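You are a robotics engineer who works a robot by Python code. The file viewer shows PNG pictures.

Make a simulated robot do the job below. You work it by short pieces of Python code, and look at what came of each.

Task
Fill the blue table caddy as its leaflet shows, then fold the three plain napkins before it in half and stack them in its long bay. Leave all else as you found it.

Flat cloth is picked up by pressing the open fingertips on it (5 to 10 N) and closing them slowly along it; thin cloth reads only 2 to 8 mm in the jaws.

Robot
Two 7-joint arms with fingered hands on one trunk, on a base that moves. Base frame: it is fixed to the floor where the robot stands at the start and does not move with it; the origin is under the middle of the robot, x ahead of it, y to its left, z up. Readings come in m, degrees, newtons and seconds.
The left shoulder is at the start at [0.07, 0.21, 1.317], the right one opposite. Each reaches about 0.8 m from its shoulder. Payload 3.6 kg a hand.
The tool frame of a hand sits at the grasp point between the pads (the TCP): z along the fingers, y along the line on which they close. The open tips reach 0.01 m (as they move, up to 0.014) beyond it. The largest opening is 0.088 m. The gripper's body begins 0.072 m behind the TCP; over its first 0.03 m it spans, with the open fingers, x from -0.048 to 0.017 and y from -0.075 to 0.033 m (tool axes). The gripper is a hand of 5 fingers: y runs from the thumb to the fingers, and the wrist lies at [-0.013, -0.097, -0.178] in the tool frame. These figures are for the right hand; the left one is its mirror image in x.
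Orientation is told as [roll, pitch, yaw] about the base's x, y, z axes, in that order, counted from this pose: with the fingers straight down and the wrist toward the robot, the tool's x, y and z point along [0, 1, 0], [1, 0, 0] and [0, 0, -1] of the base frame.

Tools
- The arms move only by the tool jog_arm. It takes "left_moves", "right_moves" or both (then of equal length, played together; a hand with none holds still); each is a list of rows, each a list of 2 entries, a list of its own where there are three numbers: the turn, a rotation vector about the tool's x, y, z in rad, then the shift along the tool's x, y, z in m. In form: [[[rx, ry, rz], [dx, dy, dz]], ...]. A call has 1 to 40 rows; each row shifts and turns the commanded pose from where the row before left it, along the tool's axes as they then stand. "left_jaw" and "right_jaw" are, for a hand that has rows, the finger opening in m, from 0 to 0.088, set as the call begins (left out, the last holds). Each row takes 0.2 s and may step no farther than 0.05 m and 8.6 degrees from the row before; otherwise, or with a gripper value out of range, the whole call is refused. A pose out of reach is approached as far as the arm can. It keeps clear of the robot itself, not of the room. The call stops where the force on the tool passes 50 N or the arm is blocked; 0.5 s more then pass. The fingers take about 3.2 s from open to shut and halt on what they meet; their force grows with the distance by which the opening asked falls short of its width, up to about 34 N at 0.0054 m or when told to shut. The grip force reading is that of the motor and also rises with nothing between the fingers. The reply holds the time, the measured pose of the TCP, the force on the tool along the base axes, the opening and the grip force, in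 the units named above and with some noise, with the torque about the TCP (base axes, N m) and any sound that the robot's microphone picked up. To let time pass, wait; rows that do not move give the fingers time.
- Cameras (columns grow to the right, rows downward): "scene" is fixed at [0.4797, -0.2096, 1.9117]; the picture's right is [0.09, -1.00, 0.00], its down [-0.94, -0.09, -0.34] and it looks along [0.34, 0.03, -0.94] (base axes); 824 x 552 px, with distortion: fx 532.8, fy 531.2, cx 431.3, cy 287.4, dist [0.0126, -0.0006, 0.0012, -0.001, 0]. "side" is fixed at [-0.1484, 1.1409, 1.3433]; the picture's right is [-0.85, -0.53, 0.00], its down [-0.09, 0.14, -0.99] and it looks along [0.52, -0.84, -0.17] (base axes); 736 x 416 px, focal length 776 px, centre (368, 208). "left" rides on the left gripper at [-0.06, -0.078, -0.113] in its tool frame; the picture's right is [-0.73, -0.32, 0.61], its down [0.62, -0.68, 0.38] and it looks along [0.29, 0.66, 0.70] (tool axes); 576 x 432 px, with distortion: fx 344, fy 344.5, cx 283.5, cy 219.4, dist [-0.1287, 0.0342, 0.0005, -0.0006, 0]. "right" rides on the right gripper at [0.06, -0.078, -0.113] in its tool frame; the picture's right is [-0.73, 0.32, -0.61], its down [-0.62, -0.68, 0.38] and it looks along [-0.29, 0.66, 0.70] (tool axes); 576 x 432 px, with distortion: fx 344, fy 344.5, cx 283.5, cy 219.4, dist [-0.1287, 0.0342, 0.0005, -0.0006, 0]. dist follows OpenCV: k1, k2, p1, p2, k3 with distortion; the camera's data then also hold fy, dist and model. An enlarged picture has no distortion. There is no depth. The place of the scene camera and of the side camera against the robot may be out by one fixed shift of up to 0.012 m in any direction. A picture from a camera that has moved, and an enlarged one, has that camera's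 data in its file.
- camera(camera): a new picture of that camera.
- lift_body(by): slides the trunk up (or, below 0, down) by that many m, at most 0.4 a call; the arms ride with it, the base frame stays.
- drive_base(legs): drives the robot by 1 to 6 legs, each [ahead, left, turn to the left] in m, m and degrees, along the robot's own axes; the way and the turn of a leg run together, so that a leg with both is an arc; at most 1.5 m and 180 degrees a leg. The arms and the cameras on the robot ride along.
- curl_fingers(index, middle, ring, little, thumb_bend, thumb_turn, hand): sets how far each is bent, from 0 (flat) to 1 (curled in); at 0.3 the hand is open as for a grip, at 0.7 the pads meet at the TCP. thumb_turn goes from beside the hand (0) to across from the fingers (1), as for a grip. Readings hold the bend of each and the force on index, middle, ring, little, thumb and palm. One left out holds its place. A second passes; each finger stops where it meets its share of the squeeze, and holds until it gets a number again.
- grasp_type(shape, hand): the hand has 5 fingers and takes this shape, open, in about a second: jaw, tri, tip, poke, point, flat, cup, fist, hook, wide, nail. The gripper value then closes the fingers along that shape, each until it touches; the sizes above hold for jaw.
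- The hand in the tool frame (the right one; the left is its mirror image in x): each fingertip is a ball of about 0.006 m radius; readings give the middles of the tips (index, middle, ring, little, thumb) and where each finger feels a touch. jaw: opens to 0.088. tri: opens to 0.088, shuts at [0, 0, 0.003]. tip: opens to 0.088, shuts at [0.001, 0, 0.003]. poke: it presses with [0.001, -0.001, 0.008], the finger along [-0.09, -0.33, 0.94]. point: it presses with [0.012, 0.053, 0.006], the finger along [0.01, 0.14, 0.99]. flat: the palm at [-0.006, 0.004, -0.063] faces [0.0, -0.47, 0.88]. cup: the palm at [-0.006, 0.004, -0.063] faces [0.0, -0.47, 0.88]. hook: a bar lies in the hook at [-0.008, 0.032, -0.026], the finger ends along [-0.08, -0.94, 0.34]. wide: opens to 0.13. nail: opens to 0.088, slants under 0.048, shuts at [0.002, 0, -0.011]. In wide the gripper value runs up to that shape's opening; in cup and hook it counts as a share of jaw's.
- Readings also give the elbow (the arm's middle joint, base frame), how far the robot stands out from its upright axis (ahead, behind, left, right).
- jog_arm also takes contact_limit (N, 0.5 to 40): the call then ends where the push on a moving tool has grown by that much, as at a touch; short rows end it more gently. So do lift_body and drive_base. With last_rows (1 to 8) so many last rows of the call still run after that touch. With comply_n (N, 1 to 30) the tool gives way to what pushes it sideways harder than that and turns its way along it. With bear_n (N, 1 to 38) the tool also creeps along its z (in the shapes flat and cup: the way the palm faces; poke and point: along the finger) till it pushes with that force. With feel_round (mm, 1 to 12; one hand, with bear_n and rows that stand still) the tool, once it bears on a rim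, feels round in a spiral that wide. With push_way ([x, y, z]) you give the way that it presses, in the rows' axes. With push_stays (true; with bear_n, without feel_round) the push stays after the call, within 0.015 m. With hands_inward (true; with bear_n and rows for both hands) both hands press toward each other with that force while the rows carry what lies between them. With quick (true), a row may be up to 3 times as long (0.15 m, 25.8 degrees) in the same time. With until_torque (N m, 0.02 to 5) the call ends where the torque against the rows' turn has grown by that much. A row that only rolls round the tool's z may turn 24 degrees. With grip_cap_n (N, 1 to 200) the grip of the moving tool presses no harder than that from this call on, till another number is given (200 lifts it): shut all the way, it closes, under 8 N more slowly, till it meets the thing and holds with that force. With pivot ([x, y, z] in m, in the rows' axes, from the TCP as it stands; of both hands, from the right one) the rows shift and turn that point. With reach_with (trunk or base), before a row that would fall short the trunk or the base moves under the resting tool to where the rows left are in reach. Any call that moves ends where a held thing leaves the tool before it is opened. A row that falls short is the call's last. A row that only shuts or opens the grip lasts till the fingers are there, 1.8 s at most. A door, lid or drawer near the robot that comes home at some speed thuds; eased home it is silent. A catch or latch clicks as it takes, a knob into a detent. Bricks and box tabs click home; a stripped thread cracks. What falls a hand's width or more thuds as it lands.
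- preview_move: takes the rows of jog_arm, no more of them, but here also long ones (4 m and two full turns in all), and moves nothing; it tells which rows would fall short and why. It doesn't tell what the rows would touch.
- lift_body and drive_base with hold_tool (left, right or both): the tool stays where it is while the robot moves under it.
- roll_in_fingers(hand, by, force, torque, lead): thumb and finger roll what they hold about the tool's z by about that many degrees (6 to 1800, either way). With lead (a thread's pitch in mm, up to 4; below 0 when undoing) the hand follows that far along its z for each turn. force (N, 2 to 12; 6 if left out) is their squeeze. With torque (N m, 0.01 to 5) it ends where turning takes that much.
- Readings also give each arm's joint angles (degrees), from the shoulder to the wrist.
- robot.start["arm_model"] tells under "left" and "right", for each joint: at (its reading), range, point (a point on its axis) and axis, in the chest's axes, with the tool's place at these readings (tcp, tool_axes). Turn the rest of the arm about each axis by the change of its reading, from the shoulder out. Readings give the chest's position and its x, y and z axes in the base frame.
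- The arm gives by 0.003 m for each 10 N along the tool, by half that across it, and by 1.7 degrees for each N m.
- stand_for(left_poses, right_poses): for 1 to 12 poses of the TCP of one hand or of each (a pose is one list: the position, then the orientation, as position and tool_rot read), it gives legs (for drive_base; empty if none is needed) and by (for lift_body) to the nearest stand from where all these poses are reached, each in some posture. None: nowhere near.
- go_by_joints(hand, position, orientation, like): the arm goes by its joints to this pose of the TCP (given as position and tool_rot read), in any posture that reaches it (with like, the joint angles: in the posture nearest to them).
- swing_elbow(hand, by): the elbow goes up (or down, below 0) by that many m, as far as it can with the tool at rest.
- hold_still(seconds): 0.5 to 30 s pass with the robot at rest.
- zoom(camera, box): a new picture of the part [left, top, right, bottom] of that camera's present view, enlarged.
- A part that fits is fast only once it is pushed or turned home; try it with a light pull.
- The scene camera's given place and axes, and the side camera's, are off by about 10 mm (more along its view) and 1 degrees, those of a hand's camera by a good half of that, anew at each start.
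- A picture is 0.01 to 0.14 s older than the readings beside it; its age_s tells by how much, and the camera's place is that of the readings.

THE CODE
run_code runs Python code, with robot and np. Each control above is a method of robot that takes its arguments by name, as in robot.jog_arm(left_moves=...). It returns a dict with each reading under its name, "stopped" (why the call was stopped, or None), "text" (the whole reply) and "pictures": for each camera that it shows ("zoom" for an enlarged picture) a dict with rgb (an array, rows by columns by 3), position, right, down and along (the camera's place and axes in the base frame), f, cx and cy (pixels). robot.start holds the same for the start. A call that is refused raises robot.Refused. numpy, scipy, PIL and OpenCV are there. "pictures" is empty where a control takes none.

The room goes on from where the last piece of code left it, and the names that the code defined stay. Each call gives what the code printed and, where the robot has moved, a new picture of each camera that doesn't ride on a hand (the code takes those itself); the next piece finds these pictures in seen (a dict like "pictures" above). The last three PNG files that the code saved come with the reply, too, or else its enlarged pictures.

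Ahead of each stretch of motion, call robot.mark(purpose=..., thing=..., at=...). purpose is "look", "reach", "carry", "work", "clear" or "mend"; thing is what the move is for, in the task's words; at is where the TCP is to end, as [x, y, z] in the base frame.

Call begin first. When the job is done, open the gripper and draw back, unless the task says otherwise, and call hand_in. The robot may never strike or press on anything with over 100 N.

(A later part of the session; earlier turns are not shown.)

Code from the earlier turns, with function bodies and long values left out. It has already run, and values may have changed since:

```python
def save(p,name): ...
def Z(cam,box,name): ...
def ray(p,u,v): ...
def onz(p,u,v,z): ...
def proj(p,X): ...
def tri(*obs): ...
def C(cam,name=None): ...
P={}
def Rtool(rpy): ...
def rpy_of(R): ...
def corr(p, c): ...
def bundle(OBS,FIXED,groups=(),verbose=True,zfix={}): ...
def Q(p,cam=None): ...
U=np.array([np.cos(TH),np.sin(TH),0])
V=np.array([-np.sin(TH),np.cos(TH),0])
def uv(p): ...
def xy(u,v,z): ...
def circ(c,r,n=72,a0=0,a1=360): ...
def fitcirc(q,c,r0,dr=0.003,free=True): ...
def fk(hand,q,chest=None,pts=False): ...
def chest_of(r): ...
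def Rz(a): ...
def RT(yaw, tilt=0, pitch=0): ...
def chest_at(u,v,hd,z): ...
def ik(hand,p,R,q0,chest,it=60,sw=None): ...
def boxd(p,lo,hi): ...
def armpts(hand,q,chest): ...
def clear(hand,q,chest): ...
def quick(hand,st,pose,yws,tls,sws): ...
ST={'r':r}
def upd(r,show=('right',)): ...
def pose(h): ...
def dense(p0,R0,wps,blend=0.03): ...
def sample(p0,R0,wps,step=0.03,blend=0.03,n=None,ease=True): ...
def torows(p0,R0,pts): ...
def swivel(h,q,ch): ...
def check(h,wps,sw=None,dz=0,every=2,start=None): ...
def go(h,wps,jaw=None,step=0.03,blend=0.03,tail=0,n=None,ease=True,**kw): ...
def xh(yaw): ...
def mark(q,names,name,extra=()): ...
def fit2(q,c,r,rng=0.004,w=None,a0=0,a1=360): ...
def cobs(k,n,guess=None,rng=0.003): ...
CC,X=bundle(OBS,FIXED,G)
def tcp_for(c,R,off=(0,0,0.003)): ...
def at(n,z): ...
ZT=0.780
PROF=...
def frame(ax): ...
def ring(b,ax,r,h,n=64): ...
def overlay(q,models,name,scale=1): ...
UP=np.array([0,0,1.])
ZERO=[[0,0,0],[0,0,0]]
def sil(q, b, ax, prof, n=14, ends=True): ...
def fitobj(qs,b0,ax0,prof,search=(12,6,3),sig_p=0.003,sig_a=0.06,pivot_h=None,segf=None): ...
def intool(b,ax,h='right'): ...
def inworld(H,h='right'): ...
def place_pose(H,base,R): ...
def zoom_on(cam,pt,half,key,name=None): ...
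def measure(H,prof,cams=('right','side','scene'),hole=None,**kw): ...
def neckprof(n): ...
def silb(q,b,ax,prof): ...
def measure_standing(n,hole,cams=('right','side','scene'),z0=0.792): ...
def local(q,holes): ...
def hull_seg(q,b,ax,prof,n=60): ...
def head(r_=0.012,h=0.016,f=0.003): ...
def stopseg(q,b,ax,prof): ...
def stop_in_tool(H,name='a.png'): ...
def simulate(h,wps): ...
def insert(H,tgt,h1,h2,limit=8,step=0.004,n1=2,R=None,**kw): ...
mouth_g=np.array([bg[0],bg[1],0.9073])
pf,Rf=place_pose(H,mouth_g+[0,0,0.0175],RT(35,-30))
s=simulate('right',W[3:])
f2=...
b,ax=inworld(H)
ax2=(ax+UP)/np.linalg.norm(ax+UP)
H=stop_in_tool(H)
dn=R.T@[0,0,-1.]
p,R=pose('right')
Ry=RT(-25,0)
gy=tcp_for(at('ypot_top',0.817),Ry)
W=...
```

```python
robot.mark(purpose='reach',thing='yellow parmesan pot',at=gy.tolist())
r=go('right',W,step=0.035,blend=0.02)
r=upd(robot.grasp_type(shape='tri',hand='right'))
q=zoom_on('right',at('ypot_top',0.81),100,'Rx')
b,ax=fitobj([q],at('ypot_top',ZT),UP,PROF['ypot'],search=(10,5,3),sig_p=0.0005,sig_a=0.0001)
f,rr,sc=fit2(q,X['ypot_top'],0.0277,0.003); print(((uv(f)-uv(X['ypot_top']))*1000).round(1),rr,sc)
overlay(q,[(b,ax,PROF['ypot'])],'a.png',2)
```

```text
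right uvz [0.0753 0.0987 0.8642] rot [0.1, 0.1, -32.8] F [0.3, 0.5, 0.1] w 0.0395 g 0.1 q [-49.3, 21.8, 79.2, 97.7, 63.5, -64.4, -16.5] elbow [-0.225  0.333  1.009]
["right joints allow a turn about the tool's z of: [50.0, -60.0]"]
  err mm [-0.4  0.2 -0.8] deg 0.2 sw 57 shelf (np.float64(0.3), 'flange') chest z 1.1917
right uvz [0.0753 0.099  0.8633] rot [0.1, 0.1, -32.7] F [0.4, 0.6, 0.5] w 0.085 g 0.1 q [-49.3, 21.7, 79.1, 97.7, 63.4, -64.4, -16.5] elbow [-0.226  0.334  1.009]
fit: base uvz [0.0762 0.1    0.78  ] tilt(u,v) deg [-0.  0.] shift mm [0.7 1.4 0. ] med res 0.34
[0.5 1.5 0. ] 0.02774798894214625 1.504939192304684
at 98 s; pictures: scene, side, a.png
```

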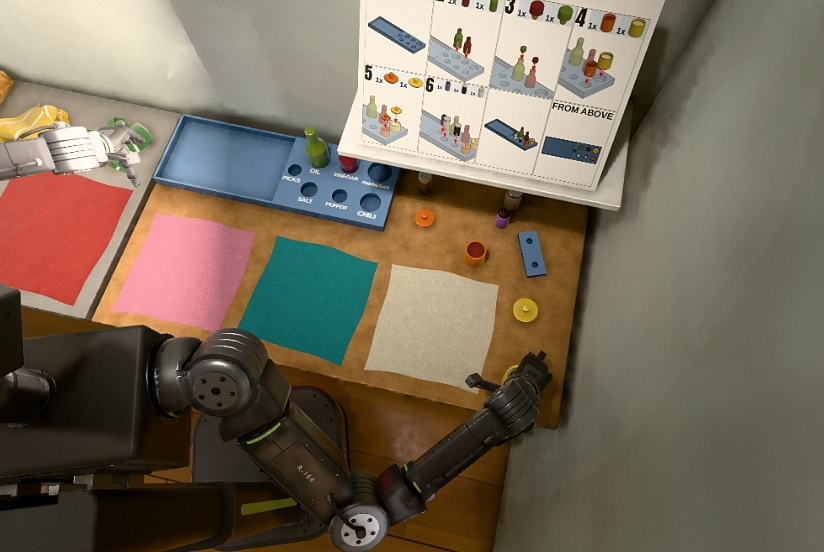

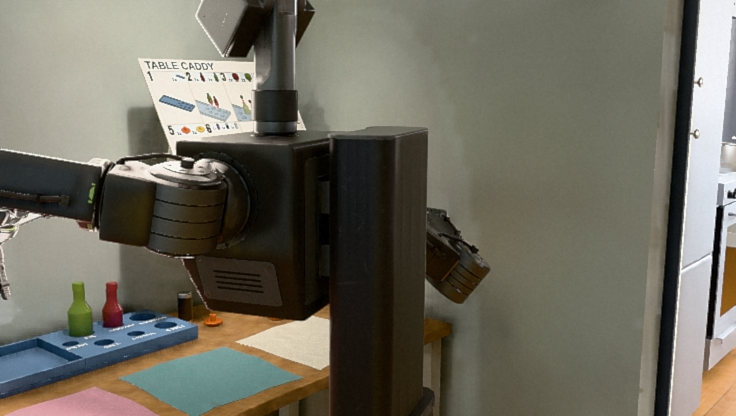

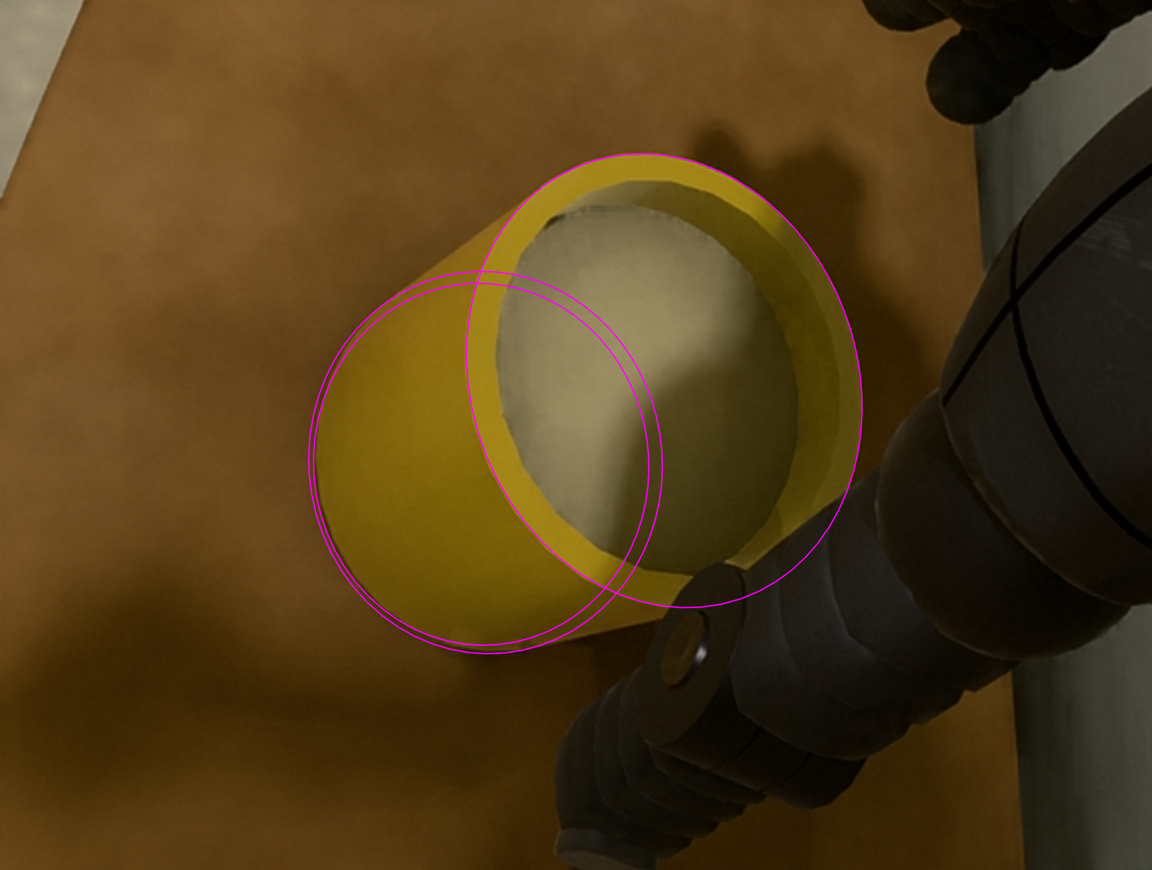

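```python
by=b.copy(); gy=tcp_for([b[0],b[1],0.818],Ry,(0,-0.0005,0.003))
r=go('right',[(gy,Ry)],jaw=0.072,n=5)
r=upd(robot.jog_arm(right_moves=[ZERO]*2,right_jaw=0.0,grip_cap_n=12)); print(r['right_fingertips'],r['right_finger forces'])
q=zoom_on('right',at('ypot_top',0.81),110,'Rx')
b,ax=fitobj([q],by,UP,PROF['ypot'],search=(10,5,3),sig_p=0.0005,sig_a=0.02); H=intool(b,ax); print(H)
overlay(q,[(b,ax,PROF['ypot'])],'a.png',2)
p,R=pose('right')
pf,Rf=place_pose(H,at('h_parm',0.818),RT(20,0))
W=[(p+[0,0,0.035]+0.012*V,R),(xy(0.22,0.36,0.868),RT(5,0)),(xy(0.37,0.495,0.862),RT(30,0)),(pf,Rf)]
check('right',W,every=2)
```

```text
right uvz [0.0765 0.1004 0.8211] rot [0.1, 0.1, -32.7] F [0.5, 0.2, 0.1] w 0.0705 g 0.0 q [-46.2, 20.5, 75.0, 93.3, 61.6, -59.7, -20.0] elbow [-0.219  0.343  0.994]
["right joints allow a turn about the tool's z of: [60.0, -80.0]"]
  err mm [-0.1  0.6  0.1] deg 0.1 sw 57 shelf (np.float64(0.316), 'flange') chest z 1.1917
right uvz [0.0766 0.1003 0.8207] rot [0.1, 0.1, -32.7] F [0.5, 0.1, 0.3] w 0.0488 g 11.9 q [-46.1, 20.5, 74.9, 93.3, 61.6, -59.6, -20.0] elbow [-0.219  0.343  0.994]
["right joints allow a turn about the tool's z of: [60.0, -80.0]"]
[[0.0075, 0.0311, 0.0036], [-0.0085, 0.0321, 0.0026], [-0.0211, -0.0061, -0.052], [-0.0299, -0.0066, -0.0575], [-0.0007, -0.0318, 0.0028]] [5.2, 5.6, 0.1, 0.1, 10.7, 0.1]
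fit: base uvz [0.0773 0.0994 0.7792] tilt(u,v) deg [-0.58  0.32] shift mm [ 0.6 -0.5 -0.8] med res 0.24
(array([-0.0006,  0.0011,  0.0415]), array([ 0.0026, -0.0134, -0.9999]))
0 [0.077 0.103 0.829] e0.000 [-47.  21.  75.  95.  61. -61. -19.] sw57 {'shelf': (0.311, 'flange'), 'wall': (0.087, 'flange')}
2 [0.088 0.132 0.857] e0.000 [-48.  20.  76. 104.  61. -64. -14.] sw57 {'shelf': (0.29, 'flange'), 'wall': (0.113, 'flange')}
4 [0.117 0.183 0.859] e0.000 [-47.  19.  71. 112.  58. -66. -11.] sw57 {'shelf': (0.262, 'flange'), 'wall': (0.159, 'flange')}
6 [0.147 0.234 0.862] e0.000 [-45.  20.  66. 118.  55. -67.  -8.] sw56 {'shelf': (0.234, 'flange'), 'wall': (0.2, 'wrist')}
8 [0.177 0.285 0.864] e0.000 [-43.  22.  59. 123.  52. -69.  -5.] sw54 {'shelf': (0.206, 'flange'), 'wall': (0.241, 'wrist')}
10 [0.206 0.337 0.867] e0.000 [-39.  26.  51. 126.  48. -71.  -1.] sw52 {'shelf': (0.178, 'flange'), 'wall': (0.281, 'wrist')}
12 [0.244 0.382 0.867] e0.000 [-32.  32.  42. 125.  46. -72.   1.] sw50 {'shelf': (0.144, 'wrist'), 'wall': (0.273, 'elbow')}
14 [0.288 0.421 0.865] e0.000 [-23.  38.  32. 119.  47. -72.   0.] sw49 {'shelf': (0.099, 'wrist'), 'wall': (0.267, 'elbow')}
16 [0.332 0.461 0.864] e0.000 [-11.  43.  20. 112.  48. -71.  -2.] sw49 {'shelf': (0.057, 'wrist'), 'wall': (0.229, 'flange')}
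18 [0.378 0.495 0.862] e0.000 [  3.  44.   7. 102.  50. -70.  -6.] sw47 {'shelf': (0.022, 'wrist'), 'wall': (0.179, 'flange')}
20 [0.437 0.5   0.861] e0.000 [ 17.  42.  -0.  88.  45. -69.  -6.] sw42 {'shelf': (0.012, 'wrist'), 'wall': (0.122, 'flange')}
22 [0.488 0.504 0.86 ] e0.000 [ 30.  38.  -5.  73.  41. -67.  -8.] sw38 {'shelf': (0.012, 'wrist'), 'wall': (0.074, 'flange')}
23 [0.497 0.505 0.86 ] e0.000 [ 32.  38.  -6.  70.  41. -66.  -8.] sw37 {'shelf': (0.012, 'wrist'), 'wall': (0.065, 'flange')}
every row is in reach
right fingertips at the last pose, as now bent (base frame): [[1.184, -0.011, 0.857], [1.188, -0.025, 0.857], [1.154, -0.046, 0.912], [1.155, -0.055, 0.917], [1.124, -0.031, 0.857]]
at 102 s; pictures: scene, side, a.png
```

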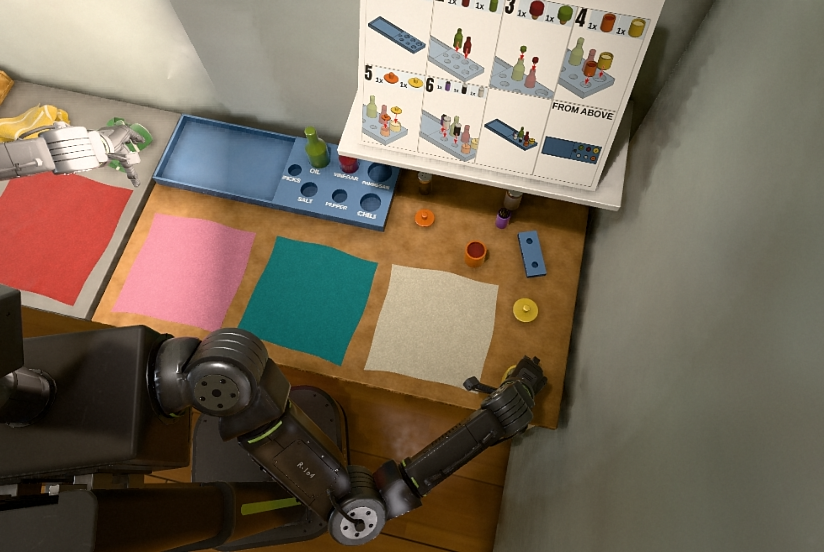

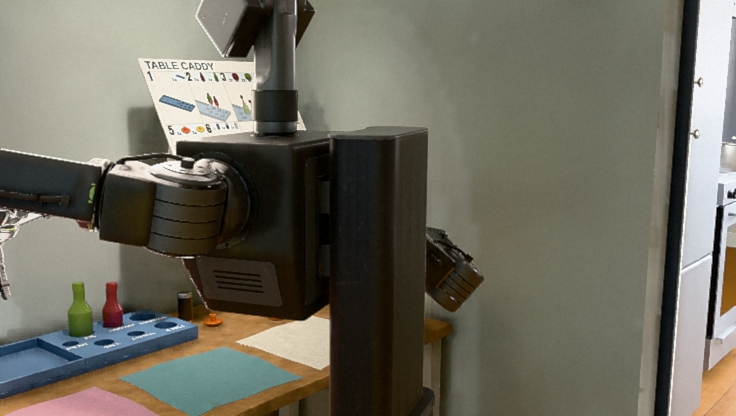

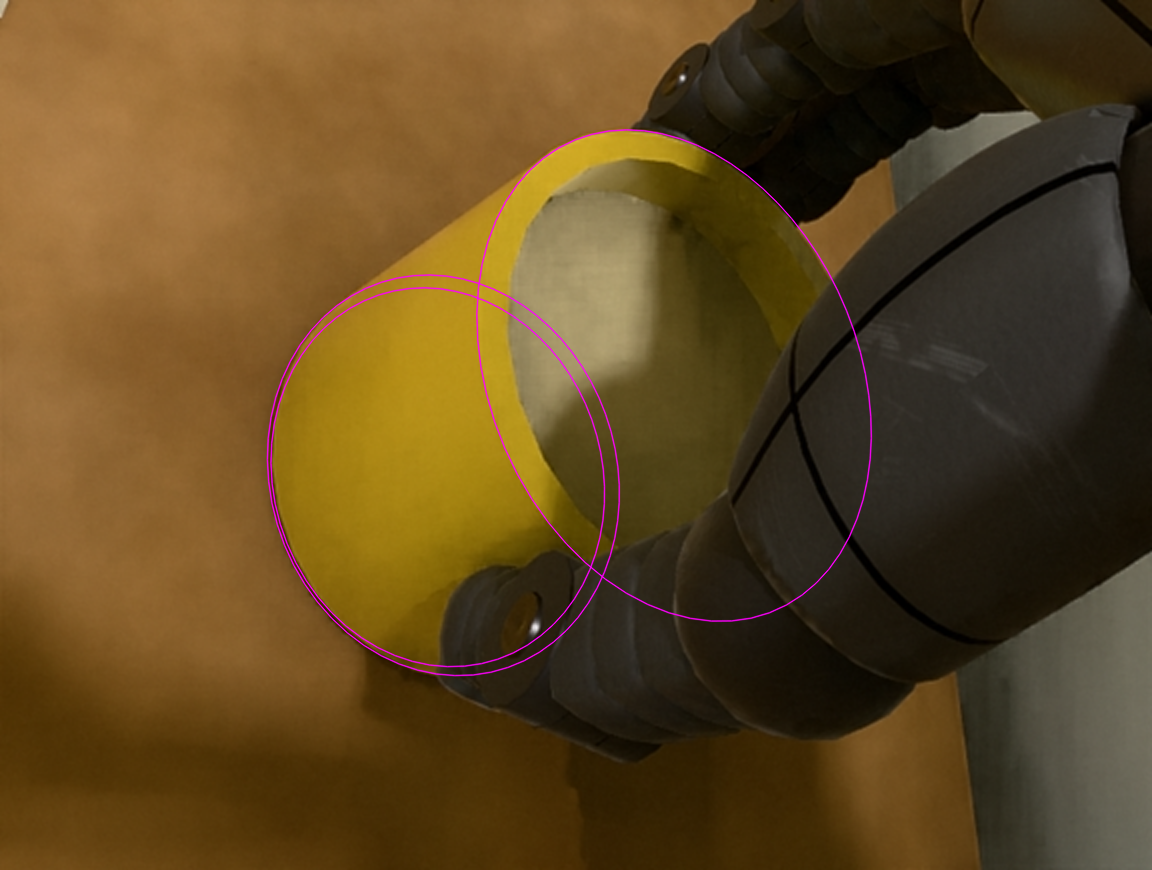

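```python
robot.mark(purpose='carry',thing='yellow parmesan pot',at=(pf+[0,0,-0.026]).tolist())
pf,Rf=place_pose((H[0],np.array([0,0,-1.])),at('h_parm',0.8175),RT(20,0))
W=[(p+[0,0,0.035]+0.012*V,R),(xy(0.22,0.36,0.866),RT(5,0)),(xy(0.37,0.495,0.860),RT(28,0)),(pf,Rf)]
r=go('right',W,step=0.028); print(r['right_fingertips'],r['right_finger forces'])
H2=measure(H,PROF['ypot'],hole='h_parm',cams=('right','side'),search=(12,6,3),sig_p=0.001,sig_a=0.05); print(H,H2)
local(Q('Rx'),['h_parm']);
```

```text
STOPPED: stopped in row 26 (right hand): the held thing left the tool; the commanded pose is now the measured one
right uvz [0.4914 0.504  0.8613] rot [-0.1, 0.0, 12.4] F [0.2, 0.2, -0.4] w 0.0293 g 0.1 q [30.1, 41.9, -10.1, 73.7, 44.3, -64.3, -3.9] elbow [0.119 0.396 1.005]
["right joints allow a turn about the tool's z of: [50.0, -50.0]", 'stopped in row 26 (right hand): the held thing left the tool; the commanded pose is now the measured one']
  err mm [-4.6 -1.1  2.3] deg 0.1 sw 43 shelf (np.float64(0.01), 'wrist') chest z 1.1908
[[0.0073, 0.0209, 0.0031], [-0.0073, 0.0212, 0.0028], [-0.0217, -0.0049, -0.0508], [-0.0307, -0.0062, -0.0562], [0.0002, -0.0169, 0.0022]] [0.0, 0.0, 0.0, 0.1, 0.0, 0.0]
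fit: base uvz [0.492  0.5065 0.8183] tilt(u,v) deg [-0.15 -4.21] shift mm [-0.2 -0.4 -1.6] med res 0.30
base - hole mm [-5.2  1.6  6.3]
(array([-0.0006,  0.0011,  0.0415]), array([ 0.0026, -0.0134, -0.9999])) (array([0.0022, 0.0015, 0.043 ]), array([-0.0698, -0.0277, -0.9972]))
h_parm [-0.5 -0.4  0. ] r 0.0288 0.77
at 108 s; pictures: scene, side, a.png, b.png
```

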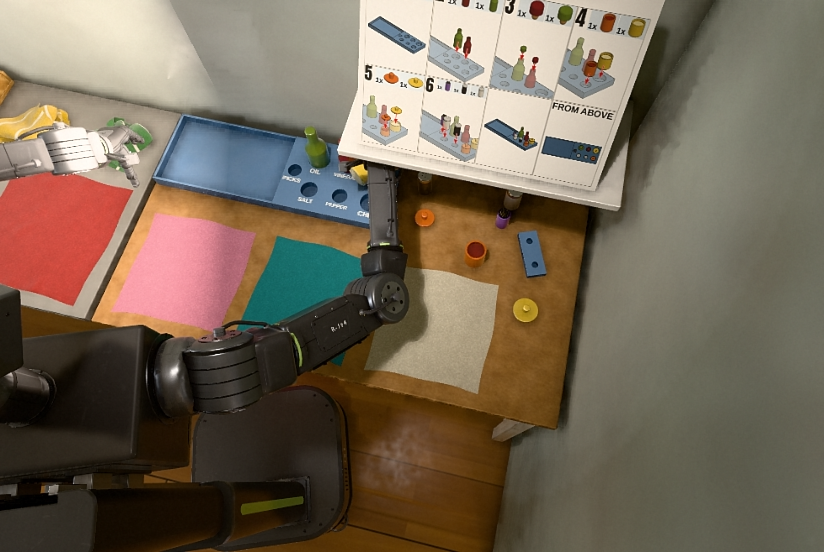

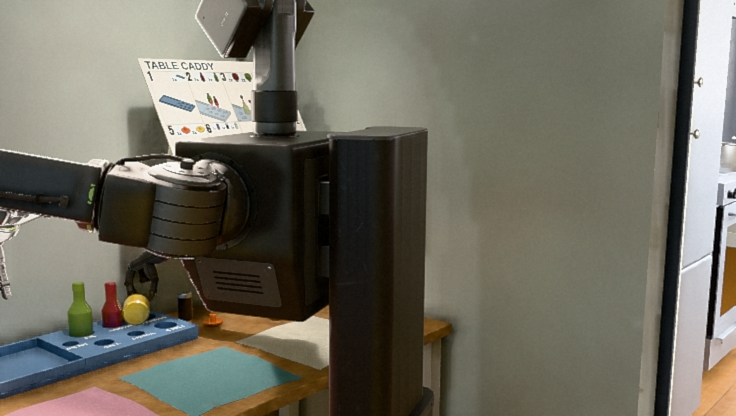

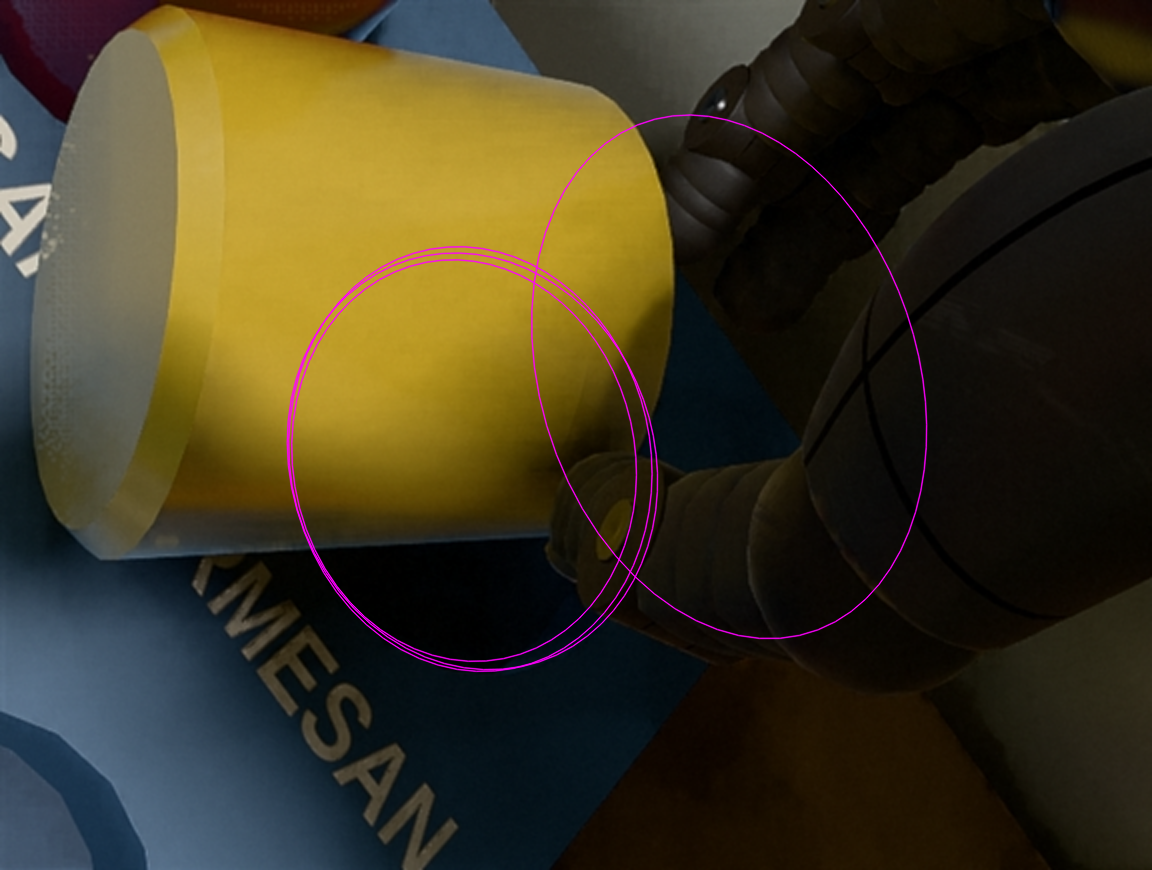

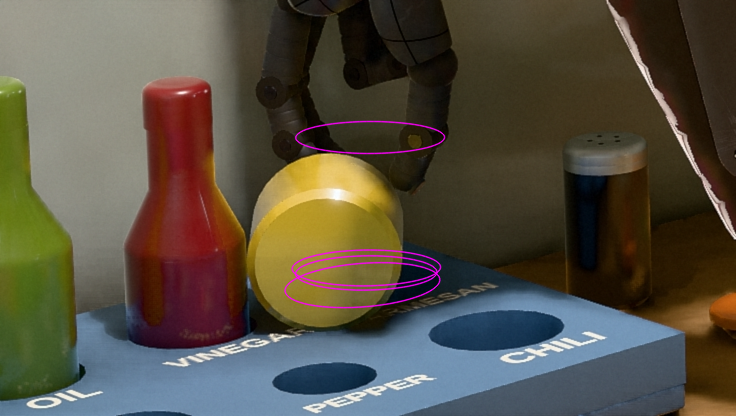

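```python
P['Rm']=C('right','a.png')
q=zoom_on('side',xy(0.46,0.53,0.84),40,'Dm','b.png')
q=zoom_on('scene',xy(0.46,0.53,0.84),42,'Sm','c.png')
```

```text
at 108 s; pictures: a.png, b.png, c.png
```

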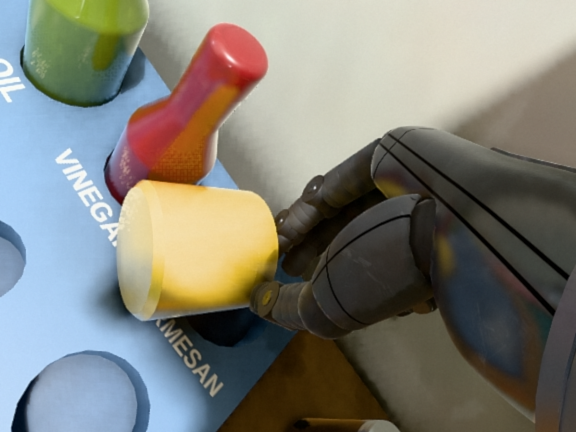

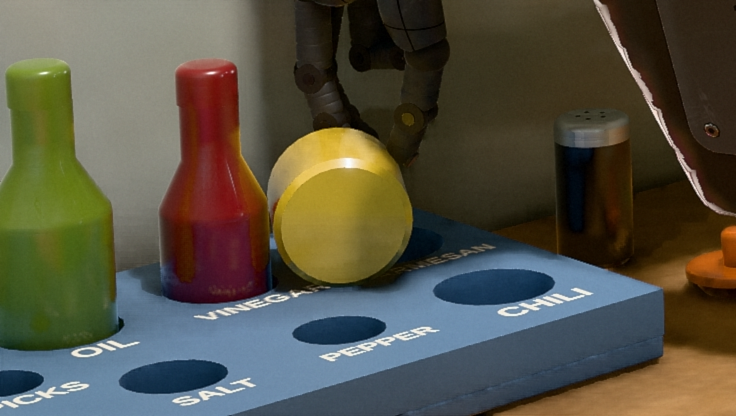

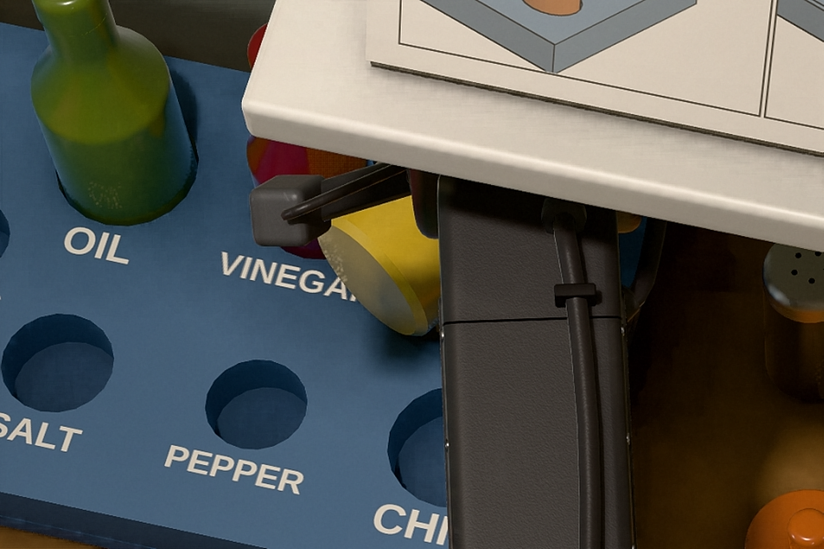

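```python
PROF['ypot']=[(0.0247,0),(0.0277,0.003),(0.0277,0.0537)]
b0,e=tri((Q('Dm'),343,224),(Q('Rm'),136,250),(Q('Sm'),372,283)); print(uv(b0),e)
t0=onz(Q('Rm'),250,250,b0[2]-0.003); ax0=(t0-b0)/np.linalg.norm(t0-b0); print(uv(t0),ax0@U,ax0@V,ax0[2])
def potseg(q,b,ax,prof):
    return hull_seg(q,b,ax,prof,70)+[ring(b,ax,prof[0][0],0,40)]
P['Rn']=Z('right',[90,140,350,350],'a.png')
b,ax=fitobj([Q('Rn'),Q('Dm'),Q('Sm')],b0,ax0,PROF['ypot'],search=(25,15,8,4,3),sig_p=0.005,sig_a=0.3,pivot_h=0.0,segf=potseg)
print(uv(b),uv(b+0.0537*ax),ax@U,ax@V,ax[2])
for k,nm,s in [('Rn','a',2),('Dm','b',1),('Sm','c',1)]: overlay(Q(k),[(b,ax,PROF['ypot']),(X['h_parm'],UP,[(0.029,0)])],nm+'.png',s)
print(ST['r']['text'])
```

```text
[0.4557 0.5461 0.839 ] [0.000992930636381873, 0.0005657506648053937, 0.001540194512862926]
[0.506  0.5175 0.836 ] 0.8688060853141754 -0.49244178475700123 -0.05174045560677887
fit: base uvz [0.4544 0.5474 0.8398] tilt(u,v) deg [ 49.62 -28.65] shift mm [-1.1  1.5  0.8] med res 0.54
[0.4544 0.5474 0.8398] [0.5009 0.5206 0.8397] 0.8659827891302776 -0.5000694284004751 -0.002091819630622481
clock: 107.6
left_position: [1.0161, 0.431, 0.9978]
left_tool_rot: [0.1, 0.0, 12.5]
left_contact_force: [0.5, -0.1, 0.0]
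left_moment: [0.02, 0.06, 0.0]
left_gripper_width: 0.0877
left_gripper_force: 0.0
left_shape: jaw
left_bend: [0.3, 0.3, 0.3, 0.3, 0.3, 0.97]
left_finger forces: [0.0, 0.0, 0.0, 0.0, 0.0, 0.1]
left_fingertips: [[-0.0036, 0.0493, 0.0023], [0.0092, 0.0501, 0.0026], [0.0225, 0.0503, 0.0005], [0.0357, 0.048, -0.0158], [-0.0006, -0.0503, 0.0013]]
left_joint angles: [101.9, 24.3, -107.5, 100.1, 60.5, -68.7, 85.1]
left_elbow: [0.753, 0.655, 1.243]
right_position: [1.1493, -0.0236, 0.8613]
right_tool_rot: [-0.1, 0.0, 12.4]
right_contact_force: [0.2, 0.2, -0.4]
right_moment: [-0.01, 0.0, -0.02]
right_gripper_width: 0.0293
right_gripper_force: 0.1
right_shape: tri
right_bend: [0.56, 0.57, 0.99, 1.0, 0.58, 1.0]
right_finger forces: [0.0, 0.0, 0.0, 0.1, 0.0, 0.0]
right_fingertips: [[0.0073, 0.0209, 0.0031], [-0.0073, 0.0212, 0.0028], [-0.0217, -0.0049, -0.0508], [-0.0307, -0.0062, -0.0562], [0.0002, -0.0169, 0.0022]]
right_joint angles: [30.1, 41.9, -10.1, 73.7, 44.3, -64.3, -3.9]
right_elbow: [0.766, -0.081, 1.005]
right joints allow a turn about the tool's z of: [50.0, -50.0]
trunk travel left (down, up): [-0.727, 0.213]
robot x, y, heading: [0.4728, 0.2736, 12.4]
stands out: [0.65, 0.27, 0.38, 0.5]
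chest position: [0.4736, 0.2744, 1.1908]
chest axes: [[0.9765, 0.2154, -0.0014], [-0.2154, 0.9765, 0.0006], [0.0015, -0.0003, 1.0]]
stopped in row 26 (right hand): the held thing left the tool; the commanded pose is now the measured one
at 108 s; pictures: a.png, b.png, c.png
```

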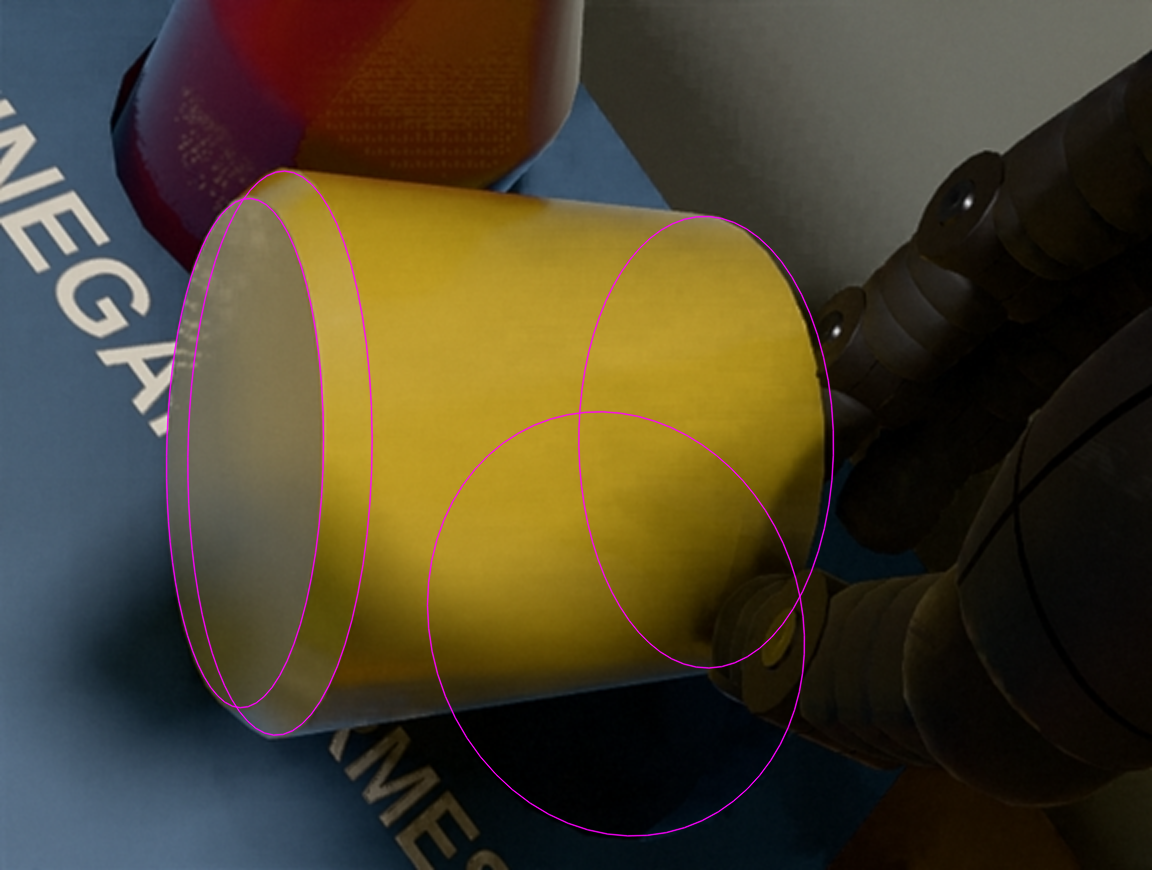

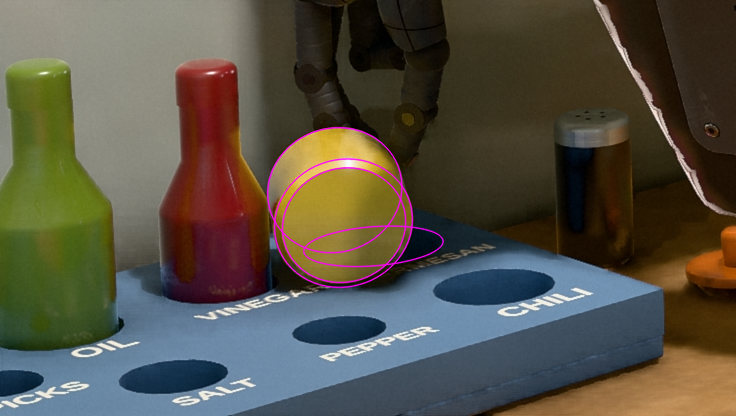

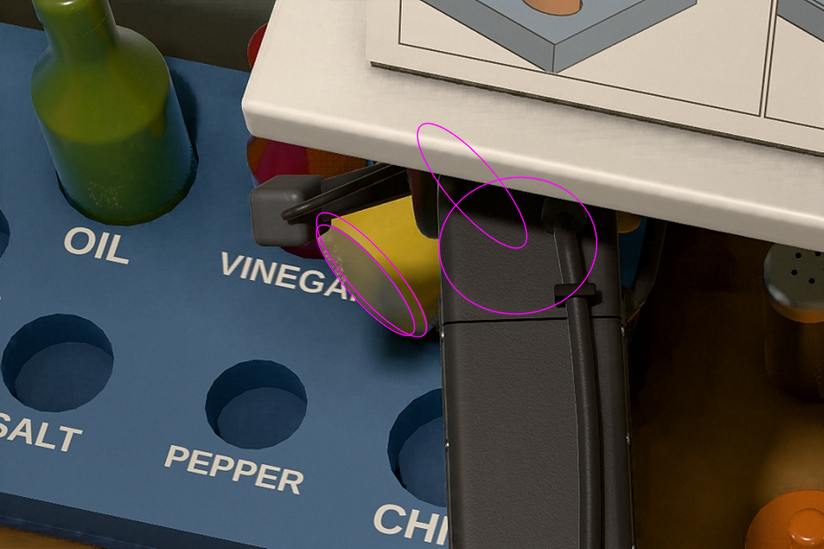

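```python
pb,pa=b.copy(),ax.copy(); pc=pb+0.0269*pa
p,R=pose('right')
for yw,pt in [(-30,0),(-20,0),(-25,8)]:
    Ra=RT(yw,0,pt); tgt=np.array([pc[0],pc[1],0.861])
    print('---',yw,pt)
    W=[(0.5*(p+tgt),RT(0,0,pt/2)),(tgt,Ra)]
    check('right',W,every=2)
    for dz in (0.05,0.09):
        print('dz',dz); check('right',W,every=20,dz=dz)
```

```text
--- -30 0
0 [0.491 0.505 0.861] e0.000 [ 30.  41. -10.  74.  42. -64.  -2.] sw43 {'shelf': (0.012, 'wrist'), 'wall': (0.073, 'flange')}
2 [0.487 0.513 0.861] e0.000 [ 29.  39. -10.  78.  32. -67.  14.] sw42 {'shelf': (0.012, 'wrist'), 'wall': (0.082, 'flange')}
4 [0.483 0.521 0.861] e0.000 [ 29.  36. -11.  81.  21. -72.  29.] sw39 {'shelf': (0.012, 'wrist'), 'wall': (0.089, 'flange')}
6 [0.481 0.528 0.861] e0.000 [ 30.  33. -12.  81.  11. -79.  42.] sw36 {'shelf': (0.019, 'wrist'), 'wall': (0.092, 'flange')}
8 [0.478 0.533 0.861] e0.017 [ 33.  35. -20.  80.  10. -81.  57.] sw42 {'shelf': (0.032, 'wrist'), 'wall': (0.09, 'flange')}
9 [0.478 0.534 0.861] e0.014 [ 37.  40. -31.  80.  16. -81.  66.] sw52 {'shelf': (0.033, 'fore'), 'wall': (0.091, 'flange')}
every row is in reach
right fingertips at the last pose, as now bent (base frame): [[1.152, 0.008, 0.856], [1.145, -0.004, 0.857], [1.123, -0.005, 0.907], [1.116, -0.012, 0.913], [1.131, 0.015, 0.857]]
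dz 0.05
0 [0.491 0.505 0.861] e0.000 [ 29.  39. -11.  67.  42. -57.  -5.] sw43 {'shelf': (0.012, 'wrist'), 'wall': (0.074, 'flange')}
9 [0.478 0.534 0.861] e0.000 [ 29.  25. -10.  74.  -2. -77.  53.] sw30 {'shelf': (0.034, 'wrist'), 'wall': (0.092, 'flange')}
dz 0.09
0 [0.491 0.505 0.861] e0.000 [ 29.  36. -12.  60.  42. -51.  -8.] sw42 {'shelf': (0.012, 'wrist'), 'wall': (0.073, 'flange')}
9 [0.478 0.534 0.861] e0.000 [ 28.  22.  -9.  67.  -5. -71.  53.] sw27 {'shelf': (0.034, 'wrist'), 'wall': (0.092, 'flange')}
--- -20 0
0 [0.491 0.505 0.861] e0.000 [ 30.  41. -10.  74.  42. -64.  -1.] sw43 {'shelf': (0.012, 'wrist'), 'wall': (0.074, 'flange')}
2 [0.487 0.514 0.861] e0.000 [ 29.  39. -10.  78.  31. -67.  15.] sw42 {'shelf': (0.012, 'wrist'), 'wall': (0.082, 'flange')}
4 [0.482 0.524 0.861] e0.000 [ 29.  36. -11.  81.  19. -73.  31.] sw39 {'shelf': (0.013, 'wrist'), 'wall': (0.09, 'flange')}
6 [0.478 0.532 0.861] e0.000 [ 30.  32. -12.  82.  10. -79.  43.] sw36 {'shelf': (0.022, 'wrist'), 'wall': (0.094, 'flange')}
7 [0.478 0.534 0.861] e0.000 [ 30.  32. -12.  82.   9. -80.  44.] sw35 {'shelf': (0.025, 'wrist'), 'wall': (0.094, 'flange')}
every row is in reach
right fingertips at the last pose, as now bent (base frame): [[1.152, 0.01, 0.856], [1.147, -0.003, 0.857], [1.126, -0.008, 0.906], [1.12, -0.016, 0.912], [1.13, 0.013, 0.857]]
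dz 0.05
0 [0.491 0.505 0.861] e0.000 [ 29.  38. -11.  67.  42. -57.  -5.] sw43 {'shelf': (0.012, 'wrist'), 'wall': (0.074, 'flange')}
7 [0.478 0.534 0.861] e0.000 [ 28.  28. -11.  76.   5. -73.  44.] sw33 {'shelf': (0.025, 'wrist'), 'wall': (0.094, 'flange')}
dz 0.09
0 [0.491 0.505 0.861] e0.000 [ 29.  36. -12.  60.  42. -51.  -8.] sw42 {'shelf': (0.012, 'wrist'), 'wall': (0.074, 'flange')}
7 [0.478 0.534 0.861] e0.000 [ 27.  25.  -9.  69.   2. -66.  44.] sw30 {'shelf': (0.025, 'wrist'), 'wall': (0.094, 'flange')}
--- -25 8
0 [0.491 0.505 0.861] e0.000 [ 30.  41. -10.  74.  42. -64.  -1.] sw43 {'shelf': (0.012, 'wrist'), 'wall': (0.074, 'flange')}
2 [0.487 0.514 0.861] e0.000 [ 27.  39. -10.  80.  31. -65.  15.] sw42 {'shelf': (0.016, 'wrist'), 'wall': (0.087, 'flange')}
4 [0.483 0.522 0.861] e0.000 [ 25.  36.  -9.  85.  16. -69.  31.] sw39 {'shelf': (0.021, 'wrist'), 'wall': (0.099, 'flange')}
6 [0.479 0.53  0.861] e0.000 [ 26.  31. -10.  86.   3. -75.  45.] sw35 {'shelf': (0.036, 'wrist'), 'wall': (0.106, 'flange')}
8 [0.478 0.534 0.861] e0.000 [ 26.  29. -11.  86.  -3. -79.  51.] sw33 {'shelf': (0.047, 'wrist'), 'wall': (0.109, 'flange')}
every row is in reach
right fingertips at the last pose, as now bent (base frame): [[1.153, 0.009, 0.857], [1.147, -0.004, 0.859], [1.119, -0.003, 0.905], [1.112, -0.01, 0.911], [1.131, 0.014, 0.856]]
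dz 0.05
0 [0.491 0.505 0.861] e0.000 [ 28.  39. -11.  68.  42. -57.  -5.] sw43 {'shelf': (0.012, 'wrist'), 'wall': (0.074, 'flange')}
8 [0.478 0.534 0.861] e0.000 [ 24.  24.  -9.  79.  -8. -71.  51.] sw29 {'shelf': (0.047, 'wrist'), 'wall': (0.109, 'flange')}
dz 0.09
0 [0.491 0.505 0.861] e0.000 [ 28.  36. -12.  60.  42. -51.  -8.] sw42 {'shelf': (0.012, 'wrist'), 'wall': (0.074, 'flange')}
8 [0.478 0.534 0.861] e0.000 [ 23.  21.  -6.  73. -12. -64.  52.] sw25 {'shelf': (0.047, 'wrist'), 'wall': (0.109, 'flange')}
at 108 s; pictures: scene, side
```

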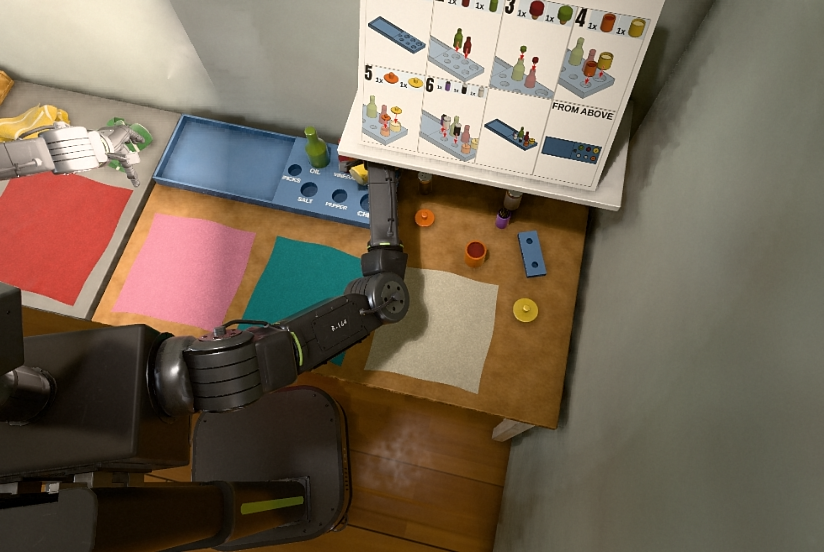

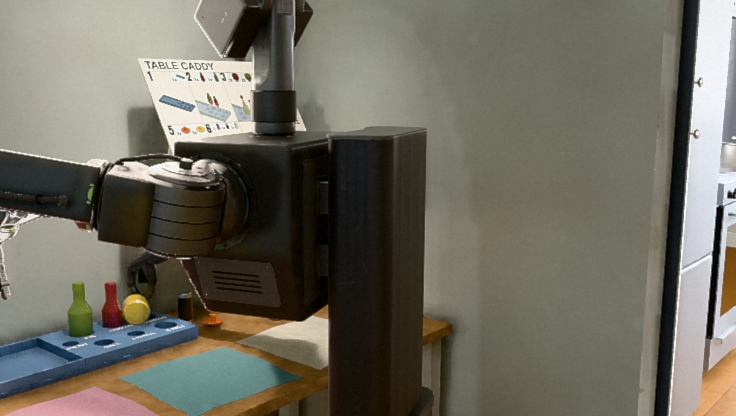

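```python
tgt=np.array([pc[0],pc[1],0.860])
robot.mark(purpose='mend',thing='yellow parmesan pot',at=tgt.tolist())
r=upd(robot.jog_arm(right_moves=[ZERO],right_jaw=0.088))
p,R=pose('right')
r=go('right',[(0.6*p+0.4*tgt,RT(-4,0)),(0.25*p+0.75*tgt,RT(-19,0))],step=0.025)
r=upd(robot.lift_body(by=0.05,hold_tool='right'))
r=go('right',[(tgt,RT(-30,0))],step=0.02); print(r['right_fingertips'])
P['Rn']=Z('right',[130,140,390,350],'a.png'); zoom_on('side',xy(0.46,0.53,0.85),40,'Dm')
b,ax=fitobj([Q('Rn'),Q('Dm')],pb,pa,PROF['ypot'],search=(10,5,3),sig_p=0.003,sig_a=0.1,pivot_h=0.0,segf=potseg)
print(intool(b,ax))
overlay(Q('Rn'),[(b,ax,PROF['ypot'])],'a.png',2); overlay(Q('Dm'),[(b,ax,PROF['ypot'])],'b.png')
```

```text
right uvz [0.493  0.504  0.8599] rot [-0.1, 0.0, 12.3] F [0.3, 0.4, 0.4] w 0.086 g 0.1 q [30.0, 41.8, -10.1, 73.7, 44.2, -64.1, -3.9] elbow [0.119 0.396 1.004]
["right joints allow a turn about the tool's z of: [50.0, -50.0]"]
right uvz [0.4812 0.5265 0.8603] rot [0.0, 0.3, -26.7] F [0.0, 0.1, 0.0] w 0.0865 g 0.0 q [29.6, 32.4, -10.9, 82.3, 10.1, -79.9, 42.7] elbow [0.117 0.439 0.977]
["right joints allow a turn about the tool's z of: [0.0, -100.0]"]
  err mm [-0.3  0.1  0.3] deg 0.3 sw 35 shelf (np.float64(0.019), 'wrist') chest z 1.1908
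right uvz [0.4815 0.5265 0.8598] rot [0.0, 0.3, -26.6] F [-0.1, 0.4, -0.1] w 0.0865 g 0.0 q [27.5, 30.6, -12.2, 76.1, 8.1, -72.0, 44.2] elbow [0.11  0.445 1.017]
right uvz [0.4778 0.5342 0.8602] rot [0.1, -0.1, -37.7] F [0.2, -0.2, 0.1] w 0.0865 g 0.0 q [28.8, 26.9, -12.2, 75.5, -0.1, -78.0, 54.7] elbow [0.112 0.464 1.012]
["right joints allow a turn about the tool's z of: [60.0, -110.0]"]
  err mm [0.1 0.3 0.2] deg 0.1 sw 32 shelf (np.float64(0.034), 'wrist') chest z 1.2407
[[0.0069, 0.0491, 0.0019], [-0.0064, 0.0501, 0.0041], [-0.0209, -0.0058, -0.0455], [-0.0316, -0.0064, -0.0512], [0.0004, -0.0499, 0.0008]]
fit: base uvz [0.4555 0.548  0.8396] tilt(u,v) deg [ 49.25 -29.23] shift mm [ 1.2  0.4 -0.2] med res 0.42
(array([ 0.0007, -0.0262,  0.0205]), array([-0.012 ,  0.9995, -0.028 ]))
at 114 s; pictures: scene, side, a.png, b.png
```

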